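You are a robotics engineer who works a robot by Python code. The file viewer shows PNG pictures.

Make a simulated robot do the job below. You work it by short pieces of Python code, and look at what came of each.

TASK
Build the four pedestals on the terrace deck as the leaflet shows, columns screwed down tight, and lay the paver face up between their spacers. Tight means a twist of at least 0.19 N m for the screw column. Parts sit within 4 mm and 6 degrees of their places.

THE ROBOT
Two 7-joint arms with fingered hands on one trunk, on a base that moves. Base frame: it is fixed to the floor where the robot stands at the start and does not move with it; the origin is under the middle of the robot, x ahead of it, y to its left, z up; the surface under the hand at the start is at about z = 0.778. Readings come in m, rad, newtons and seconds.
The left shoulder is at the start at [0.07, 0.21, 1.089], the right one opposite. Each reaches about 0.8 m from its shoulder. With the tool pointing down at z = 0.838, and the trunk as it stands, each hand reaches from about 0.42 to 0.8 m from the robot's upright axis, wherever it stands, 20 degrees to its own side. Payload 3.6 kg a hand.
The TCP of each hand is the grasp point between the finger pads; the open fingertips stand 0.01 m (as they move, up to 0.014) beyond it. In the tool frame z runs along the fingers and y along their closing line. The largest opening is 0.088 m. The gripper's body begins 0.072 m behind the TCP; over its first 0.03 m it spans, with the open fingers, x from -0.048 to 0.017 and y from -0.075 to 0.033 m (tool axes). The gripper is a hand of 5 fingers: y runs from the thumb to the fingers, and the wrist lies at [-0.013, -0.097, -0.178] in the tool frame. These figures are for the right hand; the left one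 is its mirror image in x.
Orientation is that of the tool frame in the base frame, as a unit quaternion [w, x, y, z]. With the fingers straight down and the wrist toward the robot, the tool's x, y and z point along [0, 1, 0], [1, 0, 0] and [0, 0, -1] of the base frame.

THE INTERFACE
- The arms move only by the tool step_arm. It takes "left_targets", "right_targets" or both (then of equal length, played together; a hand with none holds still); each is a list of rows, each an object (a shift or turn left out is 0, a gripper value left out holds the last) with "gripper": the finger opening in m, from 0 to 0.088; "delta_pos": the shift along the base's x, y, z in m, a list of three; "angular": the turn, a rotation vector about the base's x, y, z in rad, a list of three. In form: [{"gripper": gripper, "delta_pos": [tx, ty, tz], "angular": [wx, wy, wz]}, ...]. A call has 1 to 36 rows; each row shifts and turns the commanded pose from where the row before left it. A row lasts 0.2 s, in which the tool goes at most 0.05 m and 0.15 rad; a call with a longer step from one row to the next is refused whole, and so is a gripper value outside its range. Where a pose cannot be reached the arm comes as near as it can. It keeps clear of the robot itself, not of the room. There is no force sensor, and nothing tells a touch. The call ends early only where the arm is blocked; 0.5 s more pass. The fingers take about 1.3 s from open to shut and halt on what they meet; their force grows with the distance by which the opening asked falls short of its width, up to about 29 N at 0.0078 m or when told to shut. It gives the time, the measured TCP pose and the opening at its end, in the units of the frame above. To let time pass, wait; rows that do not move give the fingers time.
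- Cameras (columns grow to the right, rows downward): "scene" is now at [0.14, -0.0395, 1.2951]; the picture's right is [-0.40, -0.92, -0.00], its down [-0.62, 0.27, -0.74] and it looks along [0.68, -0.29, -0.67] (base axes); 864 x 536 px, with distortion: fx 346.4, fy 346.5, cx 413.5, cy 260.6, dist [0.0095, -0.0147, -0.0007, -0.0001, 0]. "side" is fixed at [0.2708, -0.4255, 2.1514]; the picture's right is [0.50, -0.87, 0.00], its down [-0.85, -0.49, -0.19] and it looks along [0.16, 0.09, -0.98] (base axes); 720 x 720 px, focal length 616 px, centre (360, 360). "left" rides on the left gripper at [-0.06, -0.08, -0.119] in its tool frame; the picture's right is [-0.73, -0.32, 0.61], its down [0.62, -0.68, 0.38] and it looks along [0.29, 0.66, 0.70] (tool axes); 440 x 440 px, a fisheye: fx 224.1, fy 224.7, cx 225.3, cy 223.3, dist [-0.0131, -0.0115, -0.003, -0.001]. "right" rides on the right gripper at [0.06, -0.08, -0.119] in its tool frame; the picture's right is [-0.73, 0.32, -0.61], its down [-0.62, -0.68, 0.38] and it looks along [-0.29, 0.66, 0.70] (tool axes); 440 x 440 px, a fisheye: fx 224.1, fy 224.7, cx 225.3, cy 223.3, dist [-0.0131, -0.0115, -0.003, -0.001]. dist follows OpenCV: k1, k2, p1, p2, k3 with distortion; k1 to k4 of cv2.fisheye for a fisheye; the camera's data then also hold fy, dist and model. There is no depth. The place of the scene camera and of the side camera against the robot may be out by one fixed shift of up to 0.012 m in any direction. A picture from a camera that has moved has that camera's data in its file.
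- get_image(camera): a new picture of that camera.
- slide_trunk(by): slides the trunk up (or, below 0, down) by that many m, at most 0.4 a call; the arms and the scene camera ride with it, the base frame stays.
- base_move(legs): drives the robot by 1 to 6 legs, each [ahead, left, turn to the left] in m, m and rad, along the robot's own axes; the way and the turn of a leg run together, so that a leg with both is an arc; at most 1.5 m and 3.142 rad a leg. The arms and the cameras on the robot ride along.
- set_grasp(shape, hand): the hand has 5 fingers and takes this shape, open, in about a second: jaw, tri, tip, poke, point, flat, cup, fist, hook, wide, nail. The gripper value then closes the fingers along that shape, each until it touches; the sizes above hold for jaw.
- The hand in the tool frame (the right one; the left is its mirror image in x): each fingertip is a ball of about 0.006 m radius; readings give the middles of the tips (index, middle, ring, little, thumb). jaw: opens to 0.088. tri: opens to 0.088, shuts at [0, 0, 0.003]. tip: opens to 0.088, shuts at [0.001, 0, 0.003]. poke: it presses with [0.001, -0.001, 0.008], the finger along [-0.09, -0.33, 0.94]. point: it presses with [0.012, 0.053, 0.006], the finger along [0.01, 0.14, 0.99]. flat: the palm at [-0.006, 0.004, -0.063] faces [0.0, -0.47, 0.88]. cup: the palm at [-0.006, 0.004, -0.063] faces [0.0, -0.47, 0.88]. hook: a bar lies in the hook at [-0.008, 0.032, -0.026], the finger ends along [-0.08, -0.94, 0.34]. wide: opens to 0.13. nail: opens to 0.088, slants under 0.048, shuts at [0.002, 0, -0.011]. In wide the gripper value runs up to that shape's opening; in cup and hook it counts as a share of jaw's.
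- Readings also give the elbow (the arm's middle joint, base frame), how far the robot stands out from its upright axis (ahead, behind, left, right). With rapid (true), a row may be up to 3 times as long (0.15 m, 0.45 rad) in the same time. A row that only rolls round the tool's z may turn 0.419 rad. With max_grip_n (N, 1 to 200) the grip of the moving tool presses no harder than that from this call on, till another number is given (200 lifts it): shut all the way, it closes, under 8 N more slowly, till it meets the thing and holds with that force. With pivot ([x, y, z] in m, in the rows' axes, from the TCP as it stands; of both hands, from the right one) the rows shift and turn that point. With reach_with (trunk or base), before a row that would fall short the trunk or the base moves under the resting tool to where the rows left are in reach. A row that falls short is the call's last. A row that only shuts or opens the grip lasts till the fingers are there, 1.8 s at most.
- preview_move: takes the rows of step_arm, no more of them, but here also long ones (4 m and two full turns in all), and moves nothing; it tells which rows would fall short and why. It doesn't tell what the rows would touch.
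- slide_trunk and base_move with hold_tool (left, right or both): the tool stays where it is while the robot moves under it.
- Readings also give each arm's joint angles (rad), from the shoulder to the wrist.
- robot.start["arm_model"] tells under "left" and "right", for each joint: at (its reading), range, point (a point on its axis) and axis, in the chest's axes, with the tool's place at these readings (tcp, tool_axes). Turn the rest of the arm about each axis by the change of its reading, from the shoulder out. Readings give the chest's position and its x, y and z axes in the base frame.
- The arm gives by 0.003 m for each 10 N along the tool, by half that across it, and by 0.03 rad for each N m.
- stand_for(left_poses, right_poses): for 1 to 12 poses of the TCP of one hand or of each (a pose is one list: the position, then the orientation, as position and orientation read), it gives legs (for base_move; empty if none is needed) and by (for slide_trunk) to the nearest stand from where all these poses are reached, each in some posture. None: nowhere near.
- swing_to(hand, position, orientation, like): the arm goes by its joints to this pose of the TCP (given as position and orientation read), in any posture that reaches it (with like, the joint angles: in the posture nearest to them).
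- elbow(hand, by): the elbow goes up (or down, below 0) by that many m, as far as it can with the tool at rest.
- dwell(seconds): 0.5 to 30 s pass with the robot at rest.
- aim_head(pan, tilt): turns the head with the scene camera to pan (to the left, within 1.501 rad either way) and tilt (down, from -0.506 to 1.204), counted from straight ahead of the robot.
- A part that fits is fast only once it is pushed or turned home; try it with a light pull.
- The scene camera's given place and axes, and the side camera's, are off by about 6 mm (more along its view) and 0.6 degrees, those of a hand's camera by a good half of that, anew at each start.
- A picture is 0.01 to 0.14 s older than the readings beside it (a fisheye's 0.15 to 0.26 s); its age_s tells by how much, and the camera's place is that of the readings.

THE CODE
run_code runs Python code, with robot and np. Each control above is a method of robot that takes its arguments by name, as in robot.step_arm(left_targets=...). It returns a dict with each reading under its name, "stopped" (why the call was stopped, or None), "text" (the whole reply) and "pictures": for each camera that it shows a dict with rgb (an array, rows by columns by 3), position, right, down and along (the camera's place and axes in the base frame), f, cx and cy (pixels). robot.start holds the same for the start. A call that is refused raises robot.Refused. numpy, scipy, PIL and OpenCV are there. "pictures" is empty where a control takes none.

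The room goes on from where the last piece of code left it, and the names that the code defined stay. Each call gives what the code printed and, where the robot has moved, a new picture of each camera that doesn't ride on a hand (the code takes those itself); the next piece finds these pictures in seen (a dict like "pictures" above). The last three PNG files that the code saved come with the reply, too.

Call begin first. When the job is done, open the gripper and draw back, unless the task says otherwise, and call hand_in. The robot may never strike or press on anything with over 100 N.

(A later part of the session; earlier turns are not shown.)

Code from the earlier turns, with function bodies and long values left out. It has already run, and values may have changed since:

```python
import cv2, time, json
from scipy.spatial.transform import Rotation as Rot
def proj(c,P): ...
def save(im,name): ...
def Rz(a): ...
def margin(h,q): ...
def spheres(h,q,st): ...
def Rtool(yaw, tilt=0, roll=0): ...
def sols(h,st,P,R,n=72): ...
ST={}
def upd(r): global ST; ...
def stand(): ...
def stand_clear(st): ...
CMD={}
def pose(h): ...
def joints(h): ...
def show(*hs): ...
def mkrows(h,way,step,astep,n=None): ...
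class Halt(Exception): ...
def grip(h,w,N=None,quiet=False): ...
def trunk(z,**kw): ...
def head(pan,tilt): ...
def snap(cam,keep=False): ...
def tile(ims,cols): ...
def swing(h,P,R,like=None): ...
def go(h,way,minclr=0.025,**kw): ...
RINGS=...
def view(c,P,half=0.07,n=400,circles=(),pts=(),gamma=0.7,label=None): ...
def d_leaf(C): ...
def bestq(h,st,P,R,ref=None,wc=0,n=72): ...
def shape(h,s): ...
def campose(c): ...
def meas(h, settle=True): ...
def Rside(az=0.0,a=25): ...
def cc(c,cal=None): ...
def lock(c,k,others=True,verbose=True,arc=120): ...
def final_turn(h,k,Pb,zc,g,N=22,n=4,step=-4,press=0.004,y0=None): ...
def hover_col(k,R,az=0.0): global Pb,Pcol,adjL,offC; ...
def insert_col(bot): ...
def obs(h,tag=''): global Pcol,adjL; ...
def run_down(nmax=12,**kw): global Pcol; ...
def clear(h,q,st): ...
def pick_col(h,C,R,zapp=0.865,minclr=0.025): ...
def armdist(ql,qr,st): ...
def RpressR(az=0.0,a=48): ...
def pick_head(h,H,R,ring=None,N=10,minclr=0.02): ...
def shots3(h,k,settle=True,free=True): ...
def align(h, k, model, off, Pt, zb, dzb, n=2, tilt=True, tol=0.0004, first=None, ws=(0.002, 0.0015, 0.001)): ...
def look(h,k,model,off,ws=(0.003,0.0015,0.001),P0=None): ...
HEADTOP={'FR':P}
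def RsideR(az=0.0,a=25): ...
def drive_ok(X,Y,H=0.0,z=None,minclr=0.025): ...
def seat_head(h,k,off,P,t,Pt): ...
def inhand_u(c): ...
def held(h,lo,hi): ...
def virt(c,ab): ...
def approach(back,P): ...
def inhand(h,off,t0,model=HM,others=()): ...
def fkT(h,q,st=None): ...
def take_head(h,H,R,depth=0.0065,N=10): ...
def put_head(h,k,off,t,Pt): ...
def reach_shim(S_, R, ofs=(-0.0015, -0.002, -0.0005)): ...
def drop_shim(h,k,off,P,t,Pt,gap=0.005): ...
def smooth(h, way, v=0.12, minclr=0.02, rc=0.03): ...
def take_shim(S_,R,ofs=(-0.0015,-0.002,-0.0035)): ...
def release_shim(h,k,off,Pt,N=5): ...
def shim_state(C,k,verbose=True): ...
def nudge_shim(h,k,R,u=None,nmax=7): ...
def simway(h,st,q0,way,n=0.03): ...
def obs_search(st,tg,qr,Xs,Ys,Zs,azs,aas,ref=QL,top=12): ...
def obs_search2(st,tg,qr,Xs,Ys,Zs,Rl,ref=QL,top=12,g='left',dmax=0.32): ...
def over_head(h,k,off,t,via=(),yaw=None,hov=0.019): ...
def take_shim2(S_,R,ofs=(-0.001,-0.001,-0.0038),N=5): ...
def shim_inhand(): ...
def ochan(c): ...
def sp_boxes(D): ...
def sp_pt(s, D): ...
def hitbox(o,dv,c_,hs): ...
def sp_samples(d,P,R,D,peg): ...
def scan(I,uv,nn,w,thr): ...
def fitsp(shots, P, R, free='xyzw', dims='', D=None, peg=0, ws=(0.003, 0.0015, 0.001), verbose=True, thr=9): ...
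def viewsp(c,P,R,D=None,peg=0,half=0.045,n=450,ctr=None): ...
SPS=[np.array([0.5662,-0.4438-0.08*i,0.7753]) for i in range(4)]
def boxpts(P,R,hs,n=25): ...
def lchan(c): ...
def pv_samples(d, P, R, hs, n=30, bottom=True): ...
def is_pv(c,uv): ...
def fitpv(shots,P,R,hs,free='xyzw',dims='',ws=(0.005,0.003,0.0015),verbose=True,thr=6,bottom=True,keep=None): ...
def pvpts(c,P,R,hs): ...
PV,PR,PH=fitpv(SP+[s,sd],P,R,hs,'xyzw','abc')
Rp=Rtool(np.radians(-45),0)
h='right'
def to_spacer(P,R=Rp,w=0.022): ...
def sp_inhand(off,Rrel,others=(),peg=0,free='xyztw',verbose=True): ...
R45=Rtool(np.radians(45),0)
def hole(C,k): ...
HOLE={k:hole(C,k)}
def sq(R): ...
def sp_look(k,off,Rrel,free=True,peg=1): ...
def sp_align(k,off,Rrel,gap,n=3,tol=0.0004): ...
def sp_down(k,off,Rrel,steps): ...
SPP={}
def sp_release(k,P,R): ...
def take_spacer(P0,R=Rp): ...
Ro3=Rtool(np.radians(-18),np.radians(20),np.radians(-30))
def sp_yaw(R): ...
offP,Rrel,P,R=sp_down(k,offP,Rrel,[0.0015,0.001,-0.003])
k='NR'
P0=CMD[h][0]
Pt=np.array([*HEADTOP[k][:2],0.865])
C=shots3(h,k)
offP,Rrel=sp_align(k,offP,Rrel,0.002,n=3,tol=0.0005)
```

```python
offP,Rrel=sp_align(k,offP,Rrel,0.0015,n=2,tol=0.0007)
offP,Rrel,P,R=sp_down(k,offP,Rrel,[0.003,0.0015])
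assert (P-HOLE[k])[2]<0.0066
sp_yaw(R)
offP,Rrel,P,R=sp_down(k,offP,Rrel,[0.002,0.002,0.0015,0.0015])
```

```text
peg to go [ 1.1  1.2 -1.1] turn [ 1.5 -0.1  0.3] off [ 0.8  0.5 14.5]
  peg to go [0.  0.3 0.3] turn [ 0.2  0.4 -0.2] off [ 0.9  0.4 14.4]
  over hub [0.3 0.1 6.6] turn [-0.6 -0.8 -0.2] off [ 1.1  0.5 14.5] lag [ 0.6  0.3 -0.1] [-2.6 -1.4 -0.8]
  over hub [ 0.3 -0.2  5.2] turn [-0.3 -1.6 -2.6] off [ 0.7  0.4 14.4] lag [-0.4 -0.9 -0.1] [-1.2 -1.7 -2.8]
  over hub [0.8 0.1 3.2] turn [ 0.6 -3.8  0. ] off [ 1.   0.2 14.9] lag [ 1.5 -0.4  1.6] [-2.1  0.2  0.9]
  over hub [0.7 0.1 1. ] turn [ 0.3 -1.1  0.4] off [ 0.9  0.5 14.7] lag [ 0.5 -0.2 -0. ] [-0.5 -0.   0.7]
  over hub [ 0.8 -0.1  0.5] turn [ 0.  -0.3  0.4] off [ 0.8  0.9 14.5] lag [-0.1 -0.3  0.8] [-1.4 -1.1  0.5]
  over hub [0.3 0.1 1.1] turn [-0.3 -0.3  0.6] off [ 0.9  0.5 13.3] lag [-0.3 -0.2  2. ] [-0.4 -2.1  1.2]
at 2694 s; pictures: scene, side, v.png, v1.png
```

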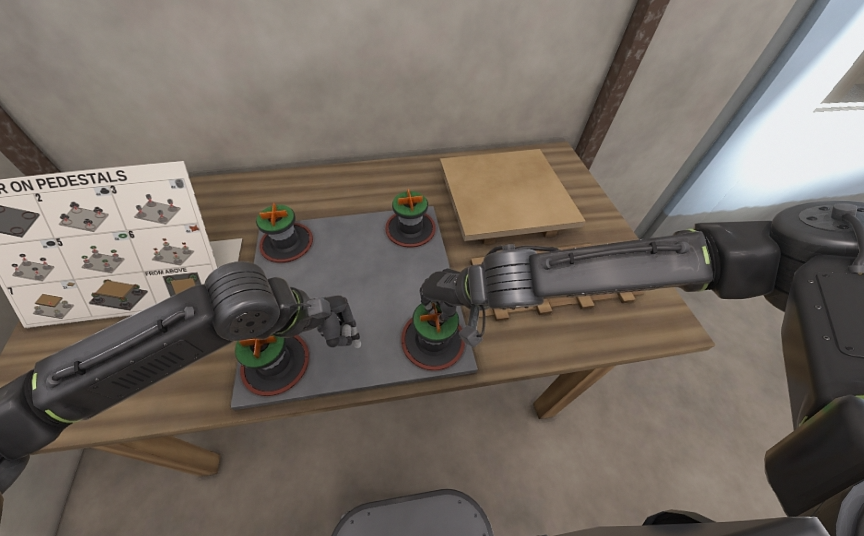

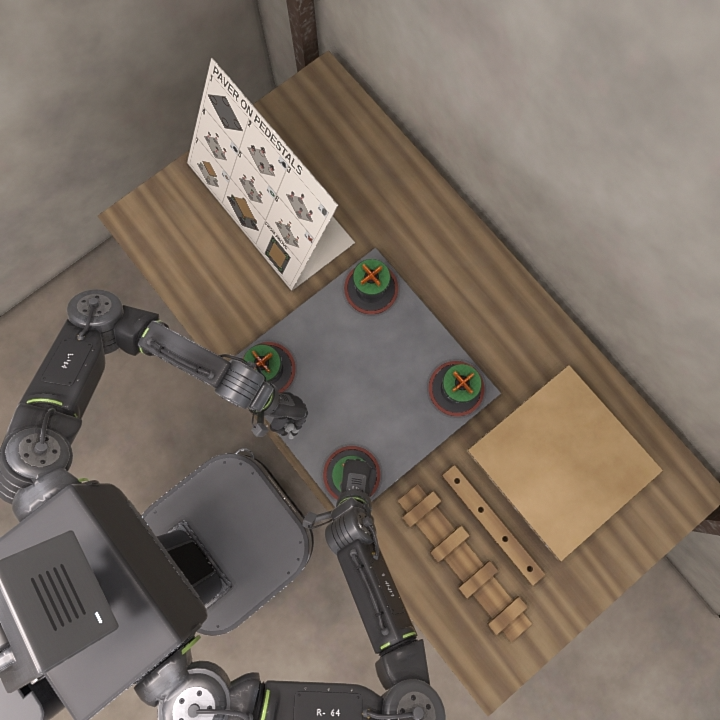

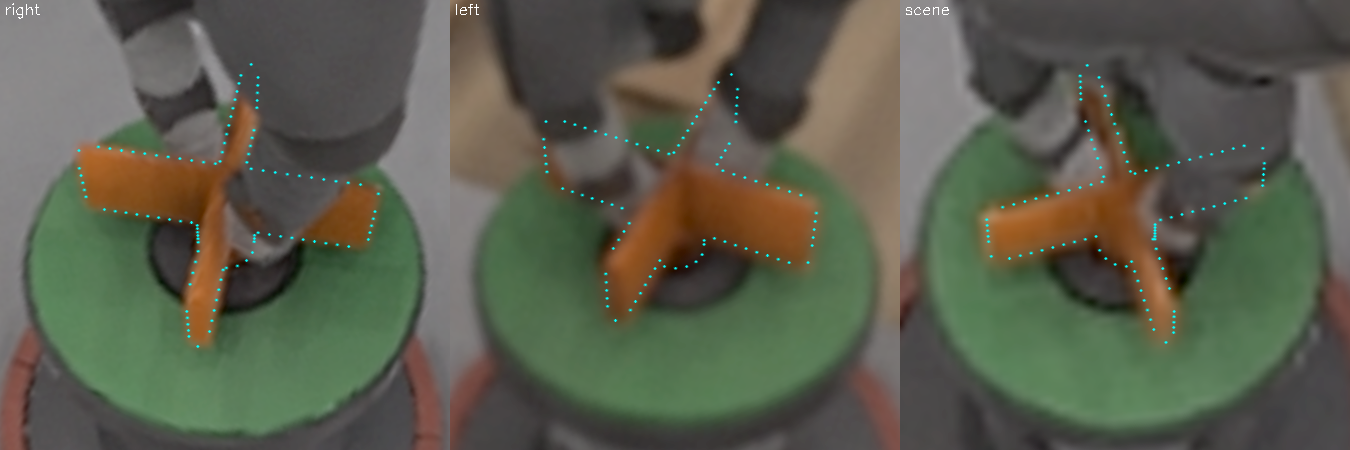

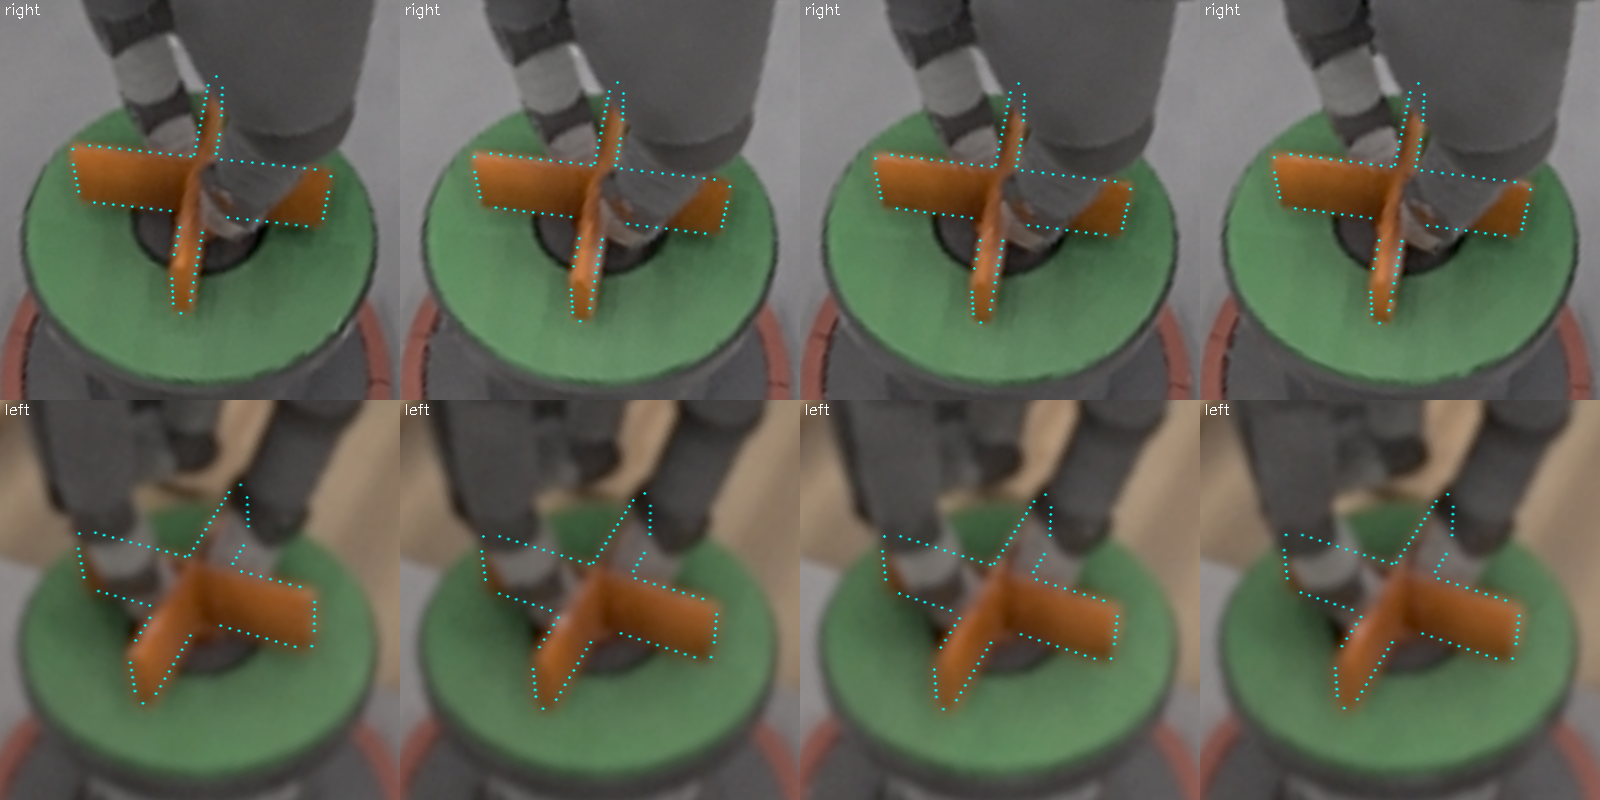

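```python
offP,Rrel,P,R=sp_down(k,offP,Rrel,[0.0015,-0.003])
sp_yaw(R)
offP,Rrel,P,R=sp_down(k,offP,Rrel,[0.0])
sp_release(k,P,R)
for kk,(P_,R_) in SPP.items(): print(kk,np.round(P_,4),np.round(np.degrees(Rot.from_matrix(sq(R_)).as_rotvec()),1),np.round((P_[:2]-RINGS[kk])*1000,1))
```

```text
over hub [ 0.3 -0.   0.8] turn [-0.4 -0.4  0.6] off [ 0.9  0.5 12.9] lag [0.9 0.1 2.4] [ 0.7 -2.7  2.3]
  over hub [0.4 0.  0.9] turn [-0.2 -0.2  0.7] off [ 0.8  0.5 13.6] lag [-0.6  0.2 -0. ] [-0.7 -0.7 -0.4]
  over hub [0.1 0.1 1.1] turn [ 0.  -0.2  1.2] off [ 0.9  0.2 13.6] lag [-0.4  0.4  0.6] [-1.2  0.1 -2.6]
  sp [ 0.3926 -0.2876  0.8664] rot deg [ 0.7  0.4 89.1] {} n [92, 86, 95] inl 253 med 0.19
  turn [-0.2 -0.7  0.9]
  shim [ 0.3928 -0.2877  0.8657] tilt [ 0.3 -0.1] off hub [ 0.5 -1.8]
FR [ 0.6972 -0.2861  0.8663] [ 0.1 -0.3 -0.5] [-1.3 -0.4]
FL [0.6971 0.0196 0.8661] [ 0.5 -0.9  0. ] [-1.2  0.5]
NL [0.3925 0.0177 0.8663] [ 0.4 -0.7  0.1] [-0.9 -1. ]
NR [ 0.3926 -0.2876  0.8664] [-0.2 -0.7  0.9] [-1.1 -1.3]
at 2708 s; pictures: scene, side, v1.png, v.png
```

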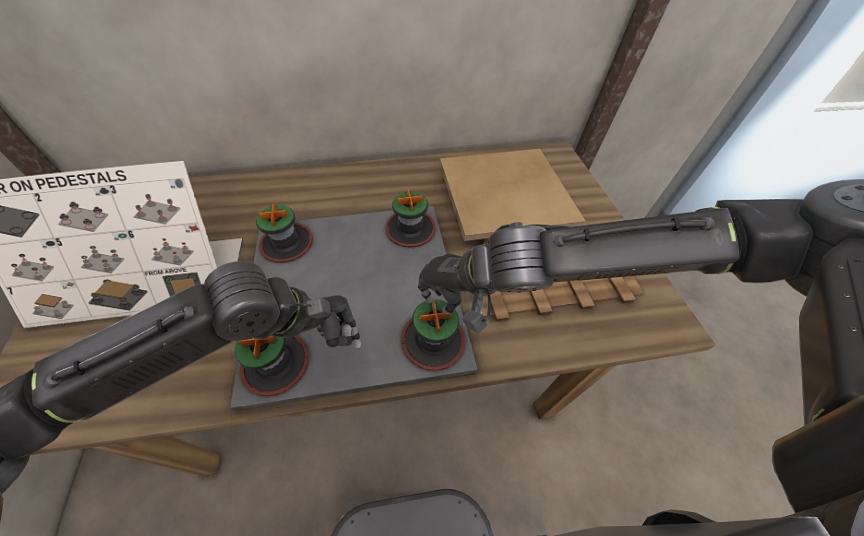

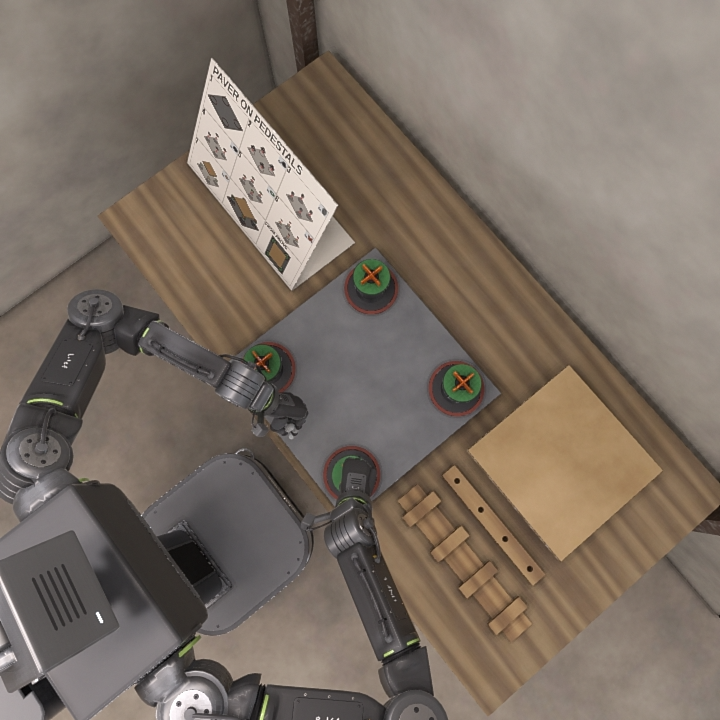

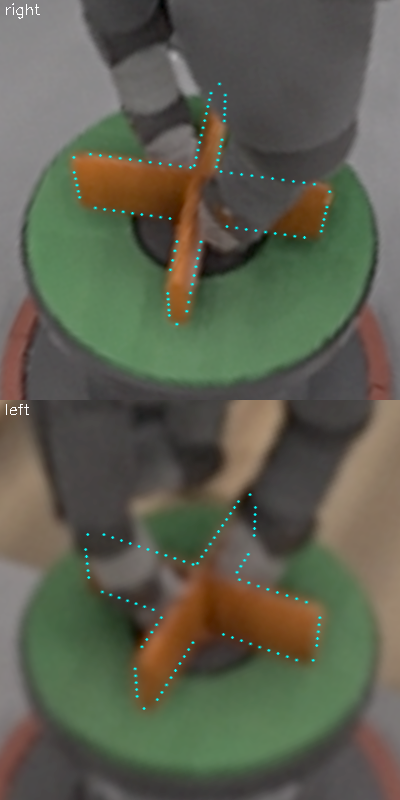

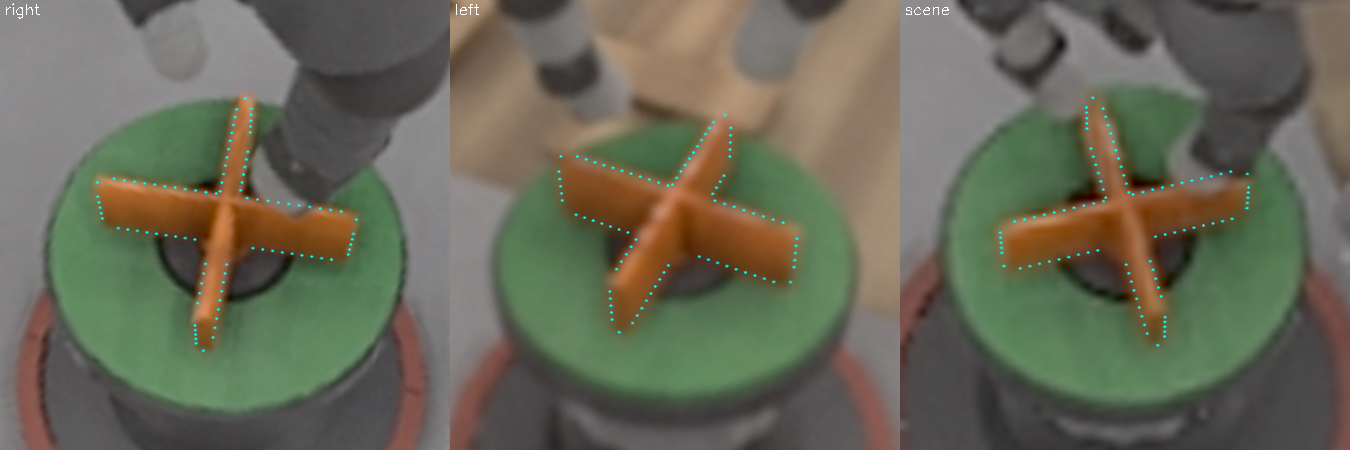

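```python
go('right',[((0.393,-0.288,0.95),R45),((0.42,-0.32,0.97),Rtool(np.radians(10),0))],quiet=True)
go('left',[((0.35,-0.147,0.95),Ro3),((0.385,-0.20,0.95),Rtool(np.radians(0),np.radians(10),np.radians(-50)))],quiet=True)
shape('right','jaw'); ims=[]; JP={}
for w in (0.05,0.034,0.02):
    grip('right',w,10,quiet=True); c=meas('left'); cr=snap('right'); Pc,Rc=campose(cr); JP[w]=(c,Pc,Rc); print(w,ST['right_fingertips'])
    # profile in the tool's y-z plane at x=0.003
    d=cc(c); yy=np.arange(-0.13,0.07,0.0004); zz=np.arange(-0.2,0.02,0.0004); Y_,Z_=np.meshgrid(yy,zz)
    W=Pc+np.stack([np.full_like(Y_,0.003),Y_,Z_],-1)@Rc.T; uv=proj(d,W).astype(np.float32)
    im=cv2.remap(np.ascontiguousarray(c['rgb']),uv[...,0],uv[...,1],cv2.INTER_CUBIC); im=(255*(im/255.)**0.7).astype(np.uint8); ov=im.copy()
    for v in np.arange(-0.12,0.07,0.02): x=int((v+0.13)/0.0004); cv2.line(ov,(x,0),(x,550),(255,255,0) if abs(v)<1e-6 else (0,255,255),1)
    for v in np.arange(-0.2,0.02,0.02): x=int((v+0.2)/0.0004); cv2.line(ov,(0,x),(500,x),(255,255,0) if abs(v)<1e-6 else (0,255,255),1)
    ims.append(cv2.addWeighted(im,0.7,ov,0.3,0))
save(tile(ims,3),'v.png'); show()
```

```text
right jaw [[0.0042, 0.0464, 0.0033], [-0.0086, 0.0459, 0.0042], [-0.0227, 0.0425, 0.0015], [-0.0367, 0.0394, -0.0116], [0.0, -0.0496, 0.0009]] 0.0786
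0.05 [[0.0052, 0.0311, 0.0034], [-0.0091, 0.0314, 0.0033], [-0.0225, 0.0316, -0.0007], [-0.0355, 0.0299, -0.0093], [-0.0006, -0.0321, 0.0025]]
0.034 [[0.0054, 0.0225, 0.0034], [-0.0093, 0.0228, 0.0022], [-0.0226, 0.0237, 0.0005], [-0.0364, 0.0247, -0.0099], [-0.0007, -0.023, 0.0031]]
0.02 [[0.005, 0.0159, 0.003], [-0.0091, 0.0158, 0.0031], [-0.0223, 0.0162, -0.0004], [-0.0363, 0.0175, -0.0101], [0.0006, -0.0163, 0.0025]]
L [ 0.3844 -0.2011  0.9499] ypr [ -0.1  10.1 -50.2] w 0.0001 err mm [-0.1  1.  -1. ] mrad [ 2 -2 -1] q [ 0.58  0.71 -1.01  2.2   0.59 -0.93  1.63] clr [0.331 0.127 0.164]
R [ 0.4196 -0.3206  0.9705] ypr [10.2  0.1 -0.2] w 0.0206 err mm [-0.4 -0.6  0.5] mrad [-3  2  4] q [ 1.54  0.91 -1.8   2.26  0.76 -1.2   1.37] clr [0.473 0.179 0.221]
at 2719 s; pictures: scene, side, v.png
```

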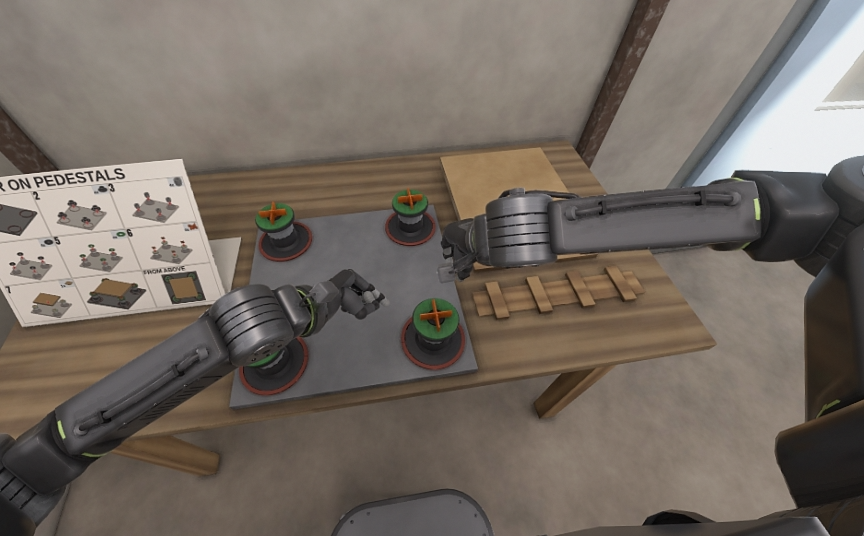

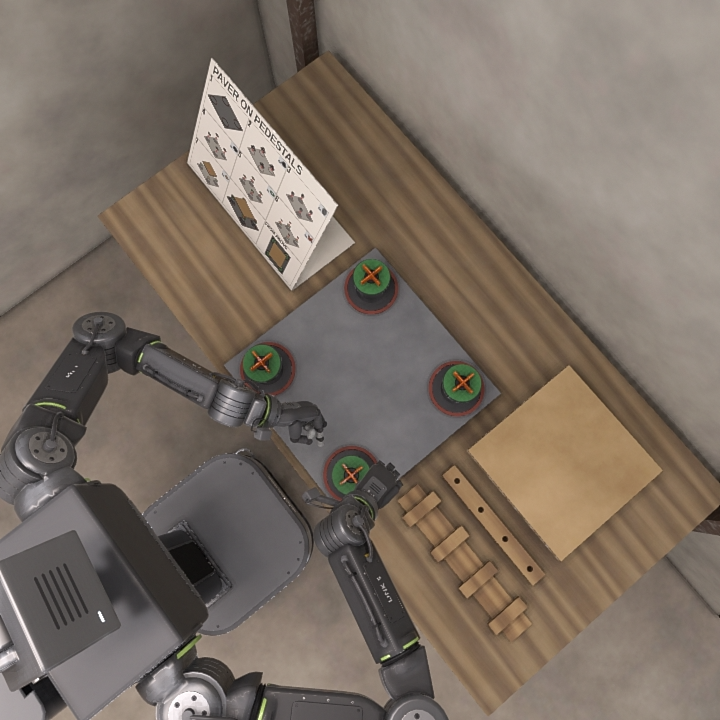

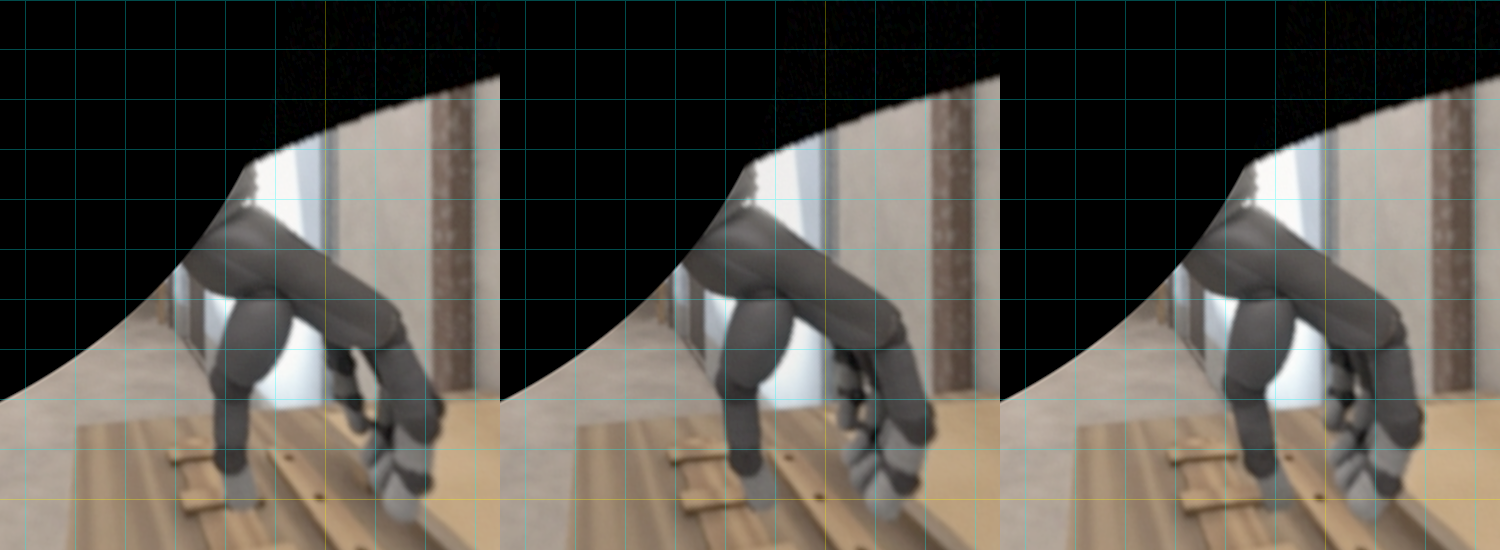

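```python
def Rgrip(g,a=15,az=0):
    s=1 if g=='right' else -1; a=np.radians(a)
    z=np.array([0,s*np.cos(a),-np.sin(a)]); y=np.array([0,-s*np.sin(a),-np.cos(a)]); return Rz(-s*np.radians(az))@np.stack([np.cross(y,z),y,z],1)
def Pgrip(g,Ctop,d=0.033,xo=0.05):
    s=1 if g=='right' else -1; return np.array(Ctop)+[0.009-s*xo,-s*(0.1495-d),-0.010]
print(np.round(Rgrip('left')-Rside(0,15),3))
PT=np.array([*np.mean([v[0][:2] for v in SPP.values()],0),0.8657+0.02]); print(PV,PT)
for az in (0,15):
  for zc in (1.1,1.2,1.3):
    for X in (0.2,0.28):
      for dy in (0.0,):
        st=(X,PV[1]+dy,0,zc); st2=(X+PT[0]-PV[0],PT[1]+dy,0,zc+0.07); o=[az,st,round(stand_clear(st),3)]
        for g,ref in (('left',[0.3,1.2,-0.7,1.6,1.8,-0.9,0.3]),('right',[0.3,1.2,-0.7,1.6,1.8,-0.9,0.3])):
            Q=sols(g,st,Pgrip(g,PV),Rgrip(g,15,az),120)
            if not len(Q): o.append(None); continue
            m=margin(g,Q); cl=np.array([min(clear(g,q,st)[:2].min(),clear(g,q,st2)[0]) for q in Q]); i=np.argmax(np.minimum(m,0.5)+5*np.minimum(cl,0.05)+0.1*np.minimum(np.abs(Q[:,5]),0.6))
            o.append((g[0],np.round(Q[i],2).tolist(),round(m[i],2),round(cl[i],3)))
        print(*o)
```

```text
[[-1.    -1.     0.   ]
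 [-0.259  0.259  0.   ]
 [ 0.966 -0.966  0.   ]]
[ 0.7712 -0.5531  0.8158] [ 0.5449 -0.1341  0.8857]
0 (0.2, np.float64(-0.5530769697181797), 0, 1.1) -0.068 ('l', [1.51, 0.43, -2.14, 0.81, -0.42, 1.03, -1.65], np.float64(0.39), np.float64(0.025)) ('r', [1.56, 0.78, -2.06, 1.5, 2.35, -0.75, 1.8], np.float64(0.5), np.float64(0.218))
0 (0.28, np.float64(-0.5530769697181797), 0, 1.1) -0.068 ('l', [1.54, 0.73, -2.04, 1.39, -0.75, 0.8, -1.38], np.float64(0.53), np.float64(0.025)) ('r', [1.51, 1.0, -2.0, 1.86, 2.03, -0.67, 2.07], np.float64(0.57), np.float64(0.218))
0 (0.2, np.float64(-0.5530769697181797), 0, 1.2) -0.068 None ('r', [1.26, 0.68, -1.94, 1.25, 2.34, -0.72, 1.62], np.float64(0.52), np.float64(0.217))
0 (0.28, np.float64(-0.5530769697181797), 0, 1.2) -0.068 ('l', [1.32, 0.6, -2.05, 1.13, -0.62, 0.74, -1.63], np.float64(0.52), np.float64(0.025)) ('r', [1.16, 0.9, -1.84, 1.64, 1.98, -0.61, 1.9], np.float64(0.73), np.float64(0.218))
0 (0.2, np.float64(-0.5530769697181797), 0, 1.3) -0.068 None ('r', [0.96, 0.48, -1.72, 0.79, 2.34, -0.82, 1.36], np.float64(0.53), np.float64(0.217))
0 (0.28, np.float64(-0.5530769697181797), 0, 1.3) -0.068 ('l', [1.05, 0.34, -2.05, 0.58, -0.38, 0.86, -1.96], np.float64(0.52), np.float64(0.025)) ('r', [0.85, 0.73, -1.65, 1.28, 2.04, -0.63, 1.63], np.float64(0.79), np.float64(0.217))
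15 (0.2, np.float64(-0.5530769697181797), 0, 1.1) -0.068 ('l', [1.52, 0.58, -2.05, 1.13, -0.66, 0.73, -1.25], np.float64(0.51), np.float64(0.011)) ('r', [1.42, 0.9, -1.86, 1.68, 1.92, -0.64, 2.34], np.float64(0.67), np.float64(0.246))
15 (0.28, np.float64(-0.5530769697181797), 0, 1.1) -0.068 ('l', [1.47, 0.84, -1.92, 1.59, -1.1, 0.63, -0.89], np.float64(0.65), np.float64(0.011)) ('r', [1.34, 1.09, -1.82, 2.02, -1.54, 0.6, -0.53], np.float64(0.5), np.float64(0.246))
15 (0.2, np.float64(-0.5530769697181797), 0, 1.2) -0.068 ('l', [1.29, 0.43, -2.07, 0.81, -0.47, 0.73, -1.53], np.float64(0.5), np.float64(0.011)) ('r', [1.08, 0.8, -1.67, 1.45, 1.87, -0.6, 2.16], np.float64(0.81), np.float64(0.246))
15 (0.28, np.float64(-0.5530769697181797), 0, 1.2) -0.068 ('l', [1.14, 0.74, -1.73, 1.36, -1.15, 0.6, -1.07], np.float64(0.81), np.float64(0.011)) ('r', [0.78, 0.97, -1.39, 1.79, 1.46, -0.64, 2.43], np.float64(0.57), np.float64(0.246))
15 (0.2, np.float64(-0.5530769697181797), 0, 1.3) -0.068 None ('r', [0.84, 0.6, -1.52, 1.06, 1.99, -0.6, 1.8], np.float64(0.81), np.float64(0.246))
15 (0.28, np.float64(-0.5530769697181797), 0, 1.3) -0.068 ('l', [0.92, 0.53, -1.65, 0.94, -0.94, 0.61, -1.46], np.float64(0.81), np.float64(0.011)) ('r', [0.52, 0.76, -1.21, 1.44, 1.51, -0.61, 2.11], np.float64(0.8), np.float64(0.246))
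at 2719 s; pictures: none, as the robot has not moved
```

```python
res=[]
for a in (17,):
 for H in (0,-0.12,-0.25):
  for zc in (1.11,1.16):
    for X in (0.24,0.27,0.29):
      for Y in (-0.45,-0.42,-0.38):
        st=(X,Y,H,zc); sc=stand_clear(st)
        if sc<0.025: continue
        st2=(X+PT[0]-PV[0],Y+PT[1]-PV[1],H,zc+0.07); o=[st,round(sc,3)]; sco=9
        for g in ('left','right'):
            Q=sols(g,st,Pgrip(g,PV),Rgrip(g,a),120)
            if not len(Q): sco=-1; break
            m=margin(g,Q); cl=np.array([min(clear(g,q,st)[:2].min(),clear(g,q,st2)[0]) for q in Q]); s_=np.minimum(np.minimum(m,0.6),np.abs(Q[:,5]))+5*np.minimum(cl,0.05); i=np.argmax(s_); sco=min(sco,s_[i])
            o.append((g[0],np.round(Q[i],2).tolist(),round(float(m[i]),2),round(float(cl[i]),3)))
        if sco>0: res.append((round(float(sco),2),o))
res.sort(key=lambda r:-r[0])
for r in res[:14]: print(r)
st=res[0][1][0]; st2=(st[0]+PT[0]-PV[0],st[1]+PT[1]-PV[1],st[2],st[3]+0.07); q=res[0][1][2][1]
L=spheres('left',np.array(q),st2); print(np.round(np.c_[L,d_leaf(L[:,:3])-L[:,3]],3))
```

```text
(0.75, [(0.27, -0.45, 0, 1.11), np.float64(0.035), ('l', [1.47, 0.5, -1.95, 1.32, 2.21, -0.74, 2.03], 0.62, 0.029), ('r', [1.48, 1.15, -1.97, 1.7, 2.17, -0.86, 1.74], 0.56, 0.218)])
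(0.75, [(0.27, -0.42, 0, 1.11), np.float64(0.065), ('l', [1.45, 0.43, -1.91, 1.3, 2.15, -0.74, 2.1], 0.65, 0.029), ('r', [1.53, 1.18, -2.03, 1.65, 2.24, -0.89, 1.63], 0.52, 0.218)])
(0.75, [(0.29, -0.45, 0, 1.11), np.float64(0.035), ('l', [1.37, 0.57, -1.78, 1.44, 1.98, -0.79, 2.18], 0.62, 0.029), ('r', [1.5, 1.21, -2.0, 1.78, 2.14, -0.83, 1.77], 0.57, 0.218)])
(0.75, [(0.29, -0.42, 0, 1.11), np.float64(0.045), ('l', [1.35, 0.5, -1.75, 1.41, 1.92, -0.79, 2.25], 0.62, 0.029), ('r', [1.45, 1.25, -1.93, 1.73, -0.98, 0.9, -1.46], 0.51, 0.218)])
(0.75, [(0.24, -0.45, 0, 1.16), np.float64(0.035), ('l', [1.34, 0.36, -1.92, 1.0, -0.82, 0.8, -1.33], 0.61, 0.029), ('r', [1.36, 1.0, -1.97, 1.46, -0.86, 0.82, -1.56], 0.59, 0.218)])
(0.75, [(0.24, -0.42, 0, 1.16), np.float64(0.065), ('l', [1.35, 0.29, -1.94, 0.97, -0.81, 0.78, -1.29], 0.62, 0.029), ('r', [1.39, 1.03, -2.01, 1.41, -0.78, 0.87, -1.67], 0.55, 0.218)])
(0.75, [(0.27, -0.45, 0, 1.16), np.float64(0.035), ('l', [1.27, 0.47, -1.77, 1.21, 2.05, -0.79, 2.0], 0.62, 0.029), ('r', [1.3, 1.1, -1.89, 1.6, 2.17, -0.8, 1.66], 0.61, 0.218)])
(0.75, [(0.27, -0.42, 0, 1.16), np.float64(0.065), ('l', [1.37, 0.37, -1.96, 1.18, 2.23, -0.69, 1.98], 0.6, 0.029), ('r', [1.33, 1.13, -1.94, 1.54, 2.25, -0.84, 1.54], 0.57, 0.218)])
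(0.75, [(0.27, -0.38, 0, 1.16), np.float64(0.065), ('l', [1.23, 0.31, -1.71, 1.12, 1.93, -0.79, 2.13], 0.62, 0.029), ('r', [1.37, 1.15, -2.0, 1.45, 2.35, -0.9, 1.4], 0.51, 0.218)])
(0.75, [(0.29, -0.45, 0, 1.16), np.float64(0.035), ('l', [1.2, 0.53, -1.66, 1.33, 1.88, -0.81, 2.12], 0.6, 0.029), ('r', [1.3, 1.15, -1.91, 1.68, 2.13, -0.77, 1.68], 0.64, 0.218)])
(0.75, [(0.29, -0.42, 0, 1.16), np.float64(0.045), ('l', [1.18, 0.46, -1.64, 1.3, 1.82, -0.81, 2.18], 0.6, 0.029), ('r', [1.34, 1.18, -1.96, 1.63, 2.22, -0.81, 1.57], 0.6, 0.218)])
(0.75, [(0.29, -0.38, 0, 1.16), np.float64(0.045), ('l', [1.2, 0.36, -1.66, 1.25, 1.81, -0.79, 2.24], 0.63, 0.029), ('r', [1.39, 1.21, -2.03, 1.53, 2.32, -0.87, 1.42], 0.54, 0.218)])
(0.75, [(0.27, -0.42, -0.12, 1.11), np.float64(0.045), ('l', [1.31, 0.66, -1.69, 1.45, 1.89, -0.81, 2.26], 0.61, 0.029), ('r', [1.54, 0.98, -2.05, 1.55, 2.3, -0.9, 1.6], 0.51, 0.218)])
(0.75, [(0.29, -0.42, -0.12, 1.11), np.float64(0.03), ('l', [1.31, 0.7, -1.69, 1.55, 1.83, -0.78, 2.34], 0.63, 0.029), ('r', [1.5, 1.05, -1.99, 1.64, 2.22, -0.9, 1.66], 0.51, 0.218)])
[[0.197 0.217 1.168 0.065 0.443]
 [0.236 0.234 1.163 0.065 0.407]
 [0.275 0.252 1.157 0.065 0.37 ]
 [0.314 0.269 1.152 0.065 0.333]
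 [0.353 0.286 1.146 0.065 0.296]
 [0.392 0.303 1.141 0.065 0.259]
 [0.422 0.277 1.123 0.052 0.237]
 [0.45  0.252 1.105 0.052 0.204]
 [0.478 0.228 1.088 0.052 0.171]
 [0.506 0.203 1.071 0.052 0.139]
 [0.534 0.178 1.054 0.052 0.106]
 [0.562 0.154 1.037 0.052 0.073]
 [0.592 0.127 1.019 0.062 0.029]
 [0.592 0.095 0.974 0.045 0.034]
 [0.592 0.063 0.929 0.04  0.045]
 [0.592 0.049 0.888 0.038 0.051]
 [0.67  0.083 0.996 0.027 0.025]
 [0.592 0.026 0.845 0.028 0.08 ]
 [0.605 0.012 0.924 0.02  0.106]]
at 2719 s; pictures: none, as the robot has not moved
```

```python
go('left',[((0.36,-0.10,1.0),Ro3)],quiet=True); go('right',[((0.42,-0.42,1.0),Rtool(0,0))],quiet=True)
drive_ok(-0.40,-0.44); trunk(1.32); head(0,0.95)
shape('left','jaw'); grip('left',0.036,200,quiet=True); grip('right',0.036,200,quiet=True)
STP=(0.28,-0.44,0,1.14); AG=17
RG={g:Rgrip(g,AG) for g in ('left','right')}
st=stand(); dS=np.array([st[0]-STP[0],st[1]-STP[1],st[3]-STP[3]])
for g,ref in (('right',[1.35,1.15,-1.93,1.65,2.17,-0.82,1.68]),('left',[1.3,0.5,-1.75,1.35,1.95,-0.79,2.15])):
    Pp=Pgrip(g,PV,d=-0.025)+dS; q=bestq(g,st,Pp,RG[g],ref); print(g,np.round(Pp,3),np.round(q,2),round(margin(g,q),2))
    swing(g,Pp,RG[g],like=q)
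```

```text
drive clearance [0.301 0.196 0.228]
stand [-0.3955 -0.4434  0.0023  1.221 ] odo [-0.5306, -0.2673, -0.374]
stand [-0.3944 -0.4421  0.0024  1.3203]
left jaw [[-0.0057, 0.0484, 0.0026], [0.0084, 0.044, 0.0047], [0.0242, 0.0437, 0.0007], [0.0388, 0.0412, -0.0123], [0.0001, -0.0483, 0.002]] 0.0808
right [ 0.056 -0.73   0.986] [ 1.44  1.21 -2.02  1.55  2.31 -0.91  1.46] 0.5
R [ 0.0561 -0.7303  0.987 ] ypr [-89.4  73.1   0.7] w 0.035 err mm [ 0.4 -0.6  0.9] mrad [ 1 -3  0] q [ 1.37  1.23 -1.92  1.56  2.26 -0.93  1.5 ] clr [1.028 0.598 1.   ]
left [ 0.156 -0.381  0.986] [ 1.25  0.63 -1.67  1.33  1.98 -0.87  2.01] 0.55
L [ 0.1563 -0.3806  0.9856] ypr [90.4 72.9  0.5] w 0.0348 err mm [ 0.6  0.1 -0.5] mrad [ 2  3 -2] q [ 1.21  0.64 -1.6   1.34  1.92 -0.9   2.03] clr [0.593 0.245 1.   ]
at 2736 s; pictures: scene, side
```

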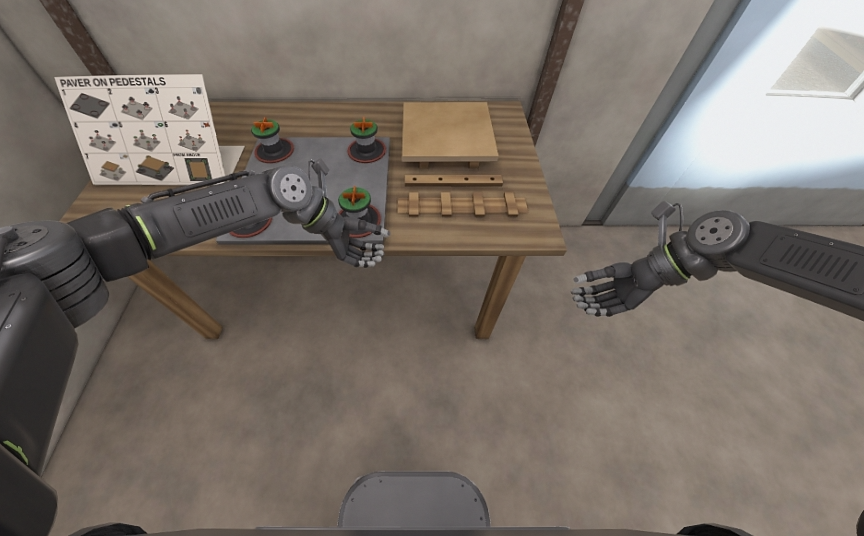

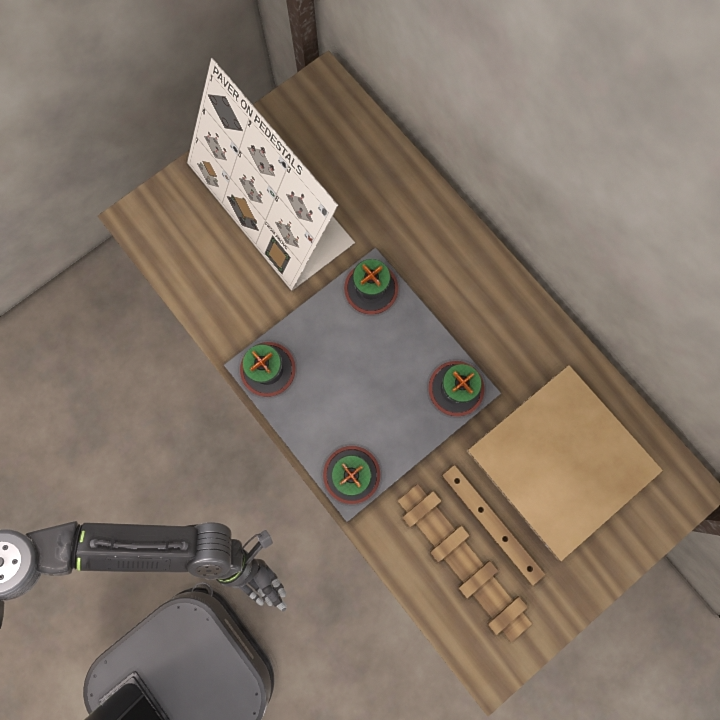

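```python
drive_ok(0.04,-0.435); drive_ok(0.28,-0.435); head(-0.2,1.0); show()
cl=snap('left'); cr=snap('right'); save(tile([cl['rgb'],cr['rgb']],2),'v.png')
```

```text
drive clearance [0.338 0.159 0.185]
stand [ 0.044  -0.4347  0.007   1.3196] odo [-0.1159, -0.4214, -0.366]
drive clearance [0.235 0.118 0.186]
stand [ 0.2808 -0.4342 -0.0002  1.3199] odo [0.0999, -0.5067, -0.37]
L [ 0.8313 -0.3726  0.9853] ypr [90.4 72.8  0.7] w 0.0348 err mm [-0.6 -0.  -1.2] mrad [ 2  1 -1] q [ 1.21  0.64 -1.6   1.34  1.92 -0.9   2.03] clr [0.234 0.116 0.186]
R [ 0.7318 -0.722   0.9863] ypr [-90.3  73.2  -0.2] w 0.035 err mm [ 1.  -0.  -0.3] mrad [ 2  2 -1] q [ 1.37  1.23 -1.92  1.56  2.26 -0.93  1.5 ] clr [0.863 0.218 0.186]
at 2744 s; pictures: scene, side, v.png
```

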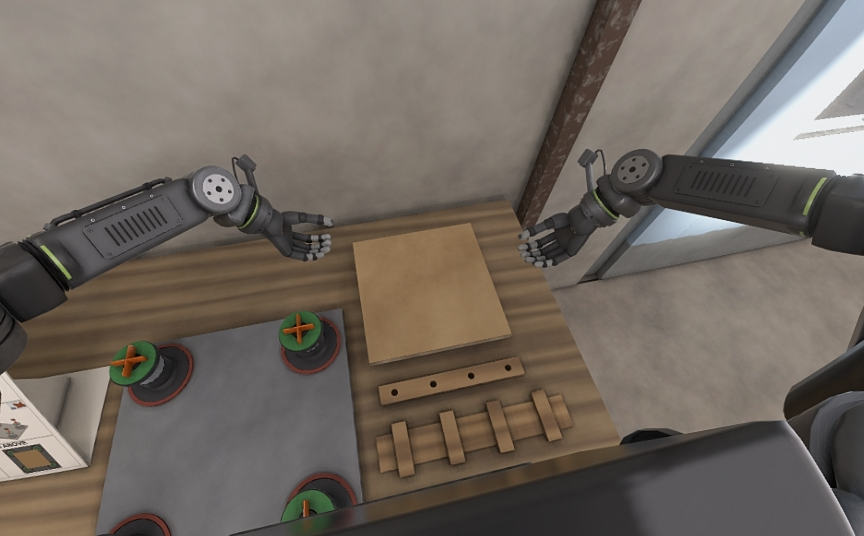

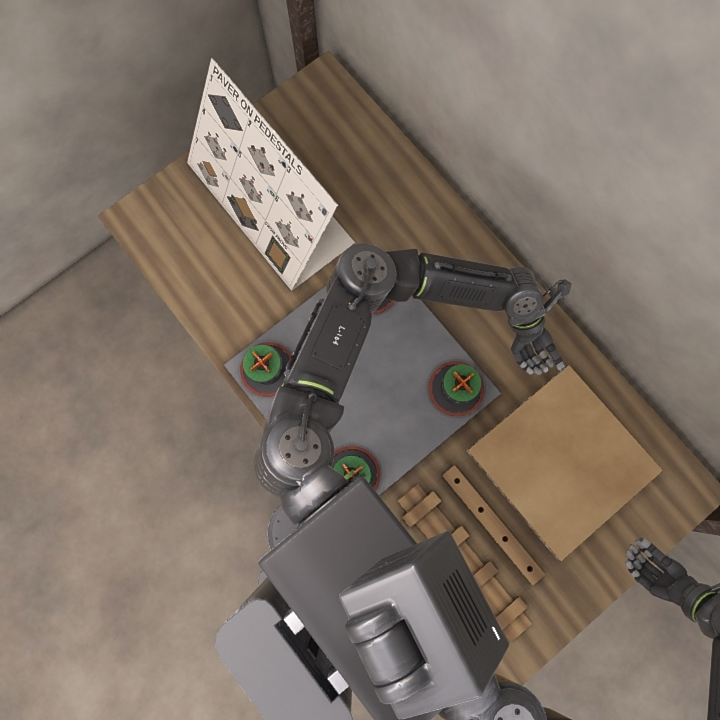

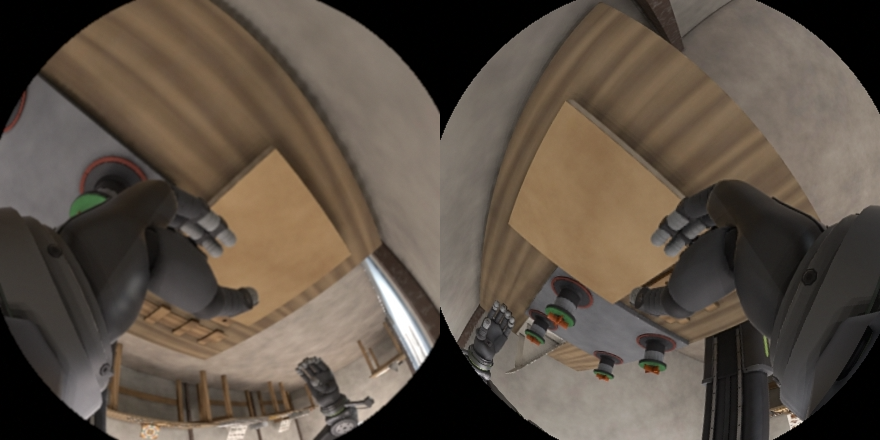

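```python
HS=('left','right')
def go2(tg,step=0.02,astep=0.06,n=None,check=True,tol=0.012,quiet=False,grip_=None,**kw):
    # tg: {hand: [(P,R),...]} with equal numbers of waypoints
    rows={g:[] for g in tg}; save_={g:CMD[g] for g in tg}; ends={}
    for i in range(len(next(iter(tg.values())))):
        m=n or max(len(mkrows(g,[tg[g][i]],step,astep)[0]) for g in tg)
        for g in tg:
            r_,p_=mkrows(g,[tg[g][i]],step,astep,n=m); rows[g]+=r_; CMD[g]=p_[-1]
    for g in tg: ends[g]=CMD[g]; CMD[g]=save_[g]
    assert len(rows[g])<=36
    if grip_ is not None:
        for g in tg: rows[g][0]['gripper']=float(grip_)
    a={g+'_targets':rows[g] for g in tg}
    if check:
        pv=robot.preview_move(**a)
        if not pv['text'].startswith('every row is in reach'): print('PREVIEW:',pv['text'][:900]); raise Halt('preview')
    r=upd(robot.step_arm(**a,**kw))
    for g in tg: CMD[g]=ends[g]
    if not quiet: show()
    if r['stopped'] or max(np.linalg.norm(pose(g)[0]-CMD[g][0]) for g in tg)>tol: print('OFF',r['stopped'],r['text'][-600:]); raise Halt('go2')
    return r
def grip2(w,N=None):
    kw={} if N is None else dict(max_grip_n=N)
    return upd(robot.step_arm(left_targets=[dict(gripper=float(w))],right_targets=[dict(gripper=float(w))],**kw))
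go2({g:[(Pgrip(g,PV,d=-0.025)*[1,1,0]+[0,0,CMD[g][0][2]],RG[g])] for g in HS},quiet=True)
for z in (1.2,1.14):
    for g in HS: print(g,z,np.round(clear(g,joints(g),(*stand()[:3],z)),3))
trunk(1.19); cl=meas('left'); cr=meas('right'); s=lock(snap('scene'),'FR'); show()
for c_ in (cl,cr,s): fitpv([c_],PV,PR,PH,'xyzw')
save(tile([view(c_,PV,0.25,520,pts=pvpts(c_,PV,PR,PH)) for c_ in (cl,cr,s)],3),'v.png')
```

```text
left 1.2 [0.173 0.068 0.066]
right 1.2 [0.866 0.219 0.067]
left 1.14 [0.158 0.033 0.006]
right 1.14 [0.856 0.219 0.007]
stand [ 0.2809 -0.4341 -0.0001  1.1888]
  lock scene [-0.3  0.3  0.   0.1 -0.   0. ] [48, 24, 36, 10, 18]
L [ 0.8304 -0.3792  0.8553] ypr [90.1 72.9  0.3] w 0.0348 err mm [-1.   0.2 -0.8] mrad [-2  0 -1] q [ 1.22  0.63 -1.61  1.35  1.92 -0.89  2.05] clr [0.169 0.061 0.056]
R [ 0.7307 -0.7269  0.856 ] ypr [-89.9  73.    0.1] w 0.035 err mm [ 0.6 -0.3 -0.8] mrad [-2  0  3] q [ 1.39  1.23 -1.94  1.55  2.27 -0.94  1.48] clr [0.864 0.219 0.057]
  pv [ 0.7745 -0.5539  0.8164] rot deg [0.   0.   0.07]  n [108] inl 100 med 0.11
  pv [ 0.7718 -0.5532  0.8157] rot deg [ 0.    0.   -0.07]  n [131] inl 129 med 0.11
  pv [ 0.7713 -0.5526  0.8158] rot deg [0.   0.   0.06]  n [150] inl 146 med 0.12
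at 2748 s; pictures: scene, side, v.png
```

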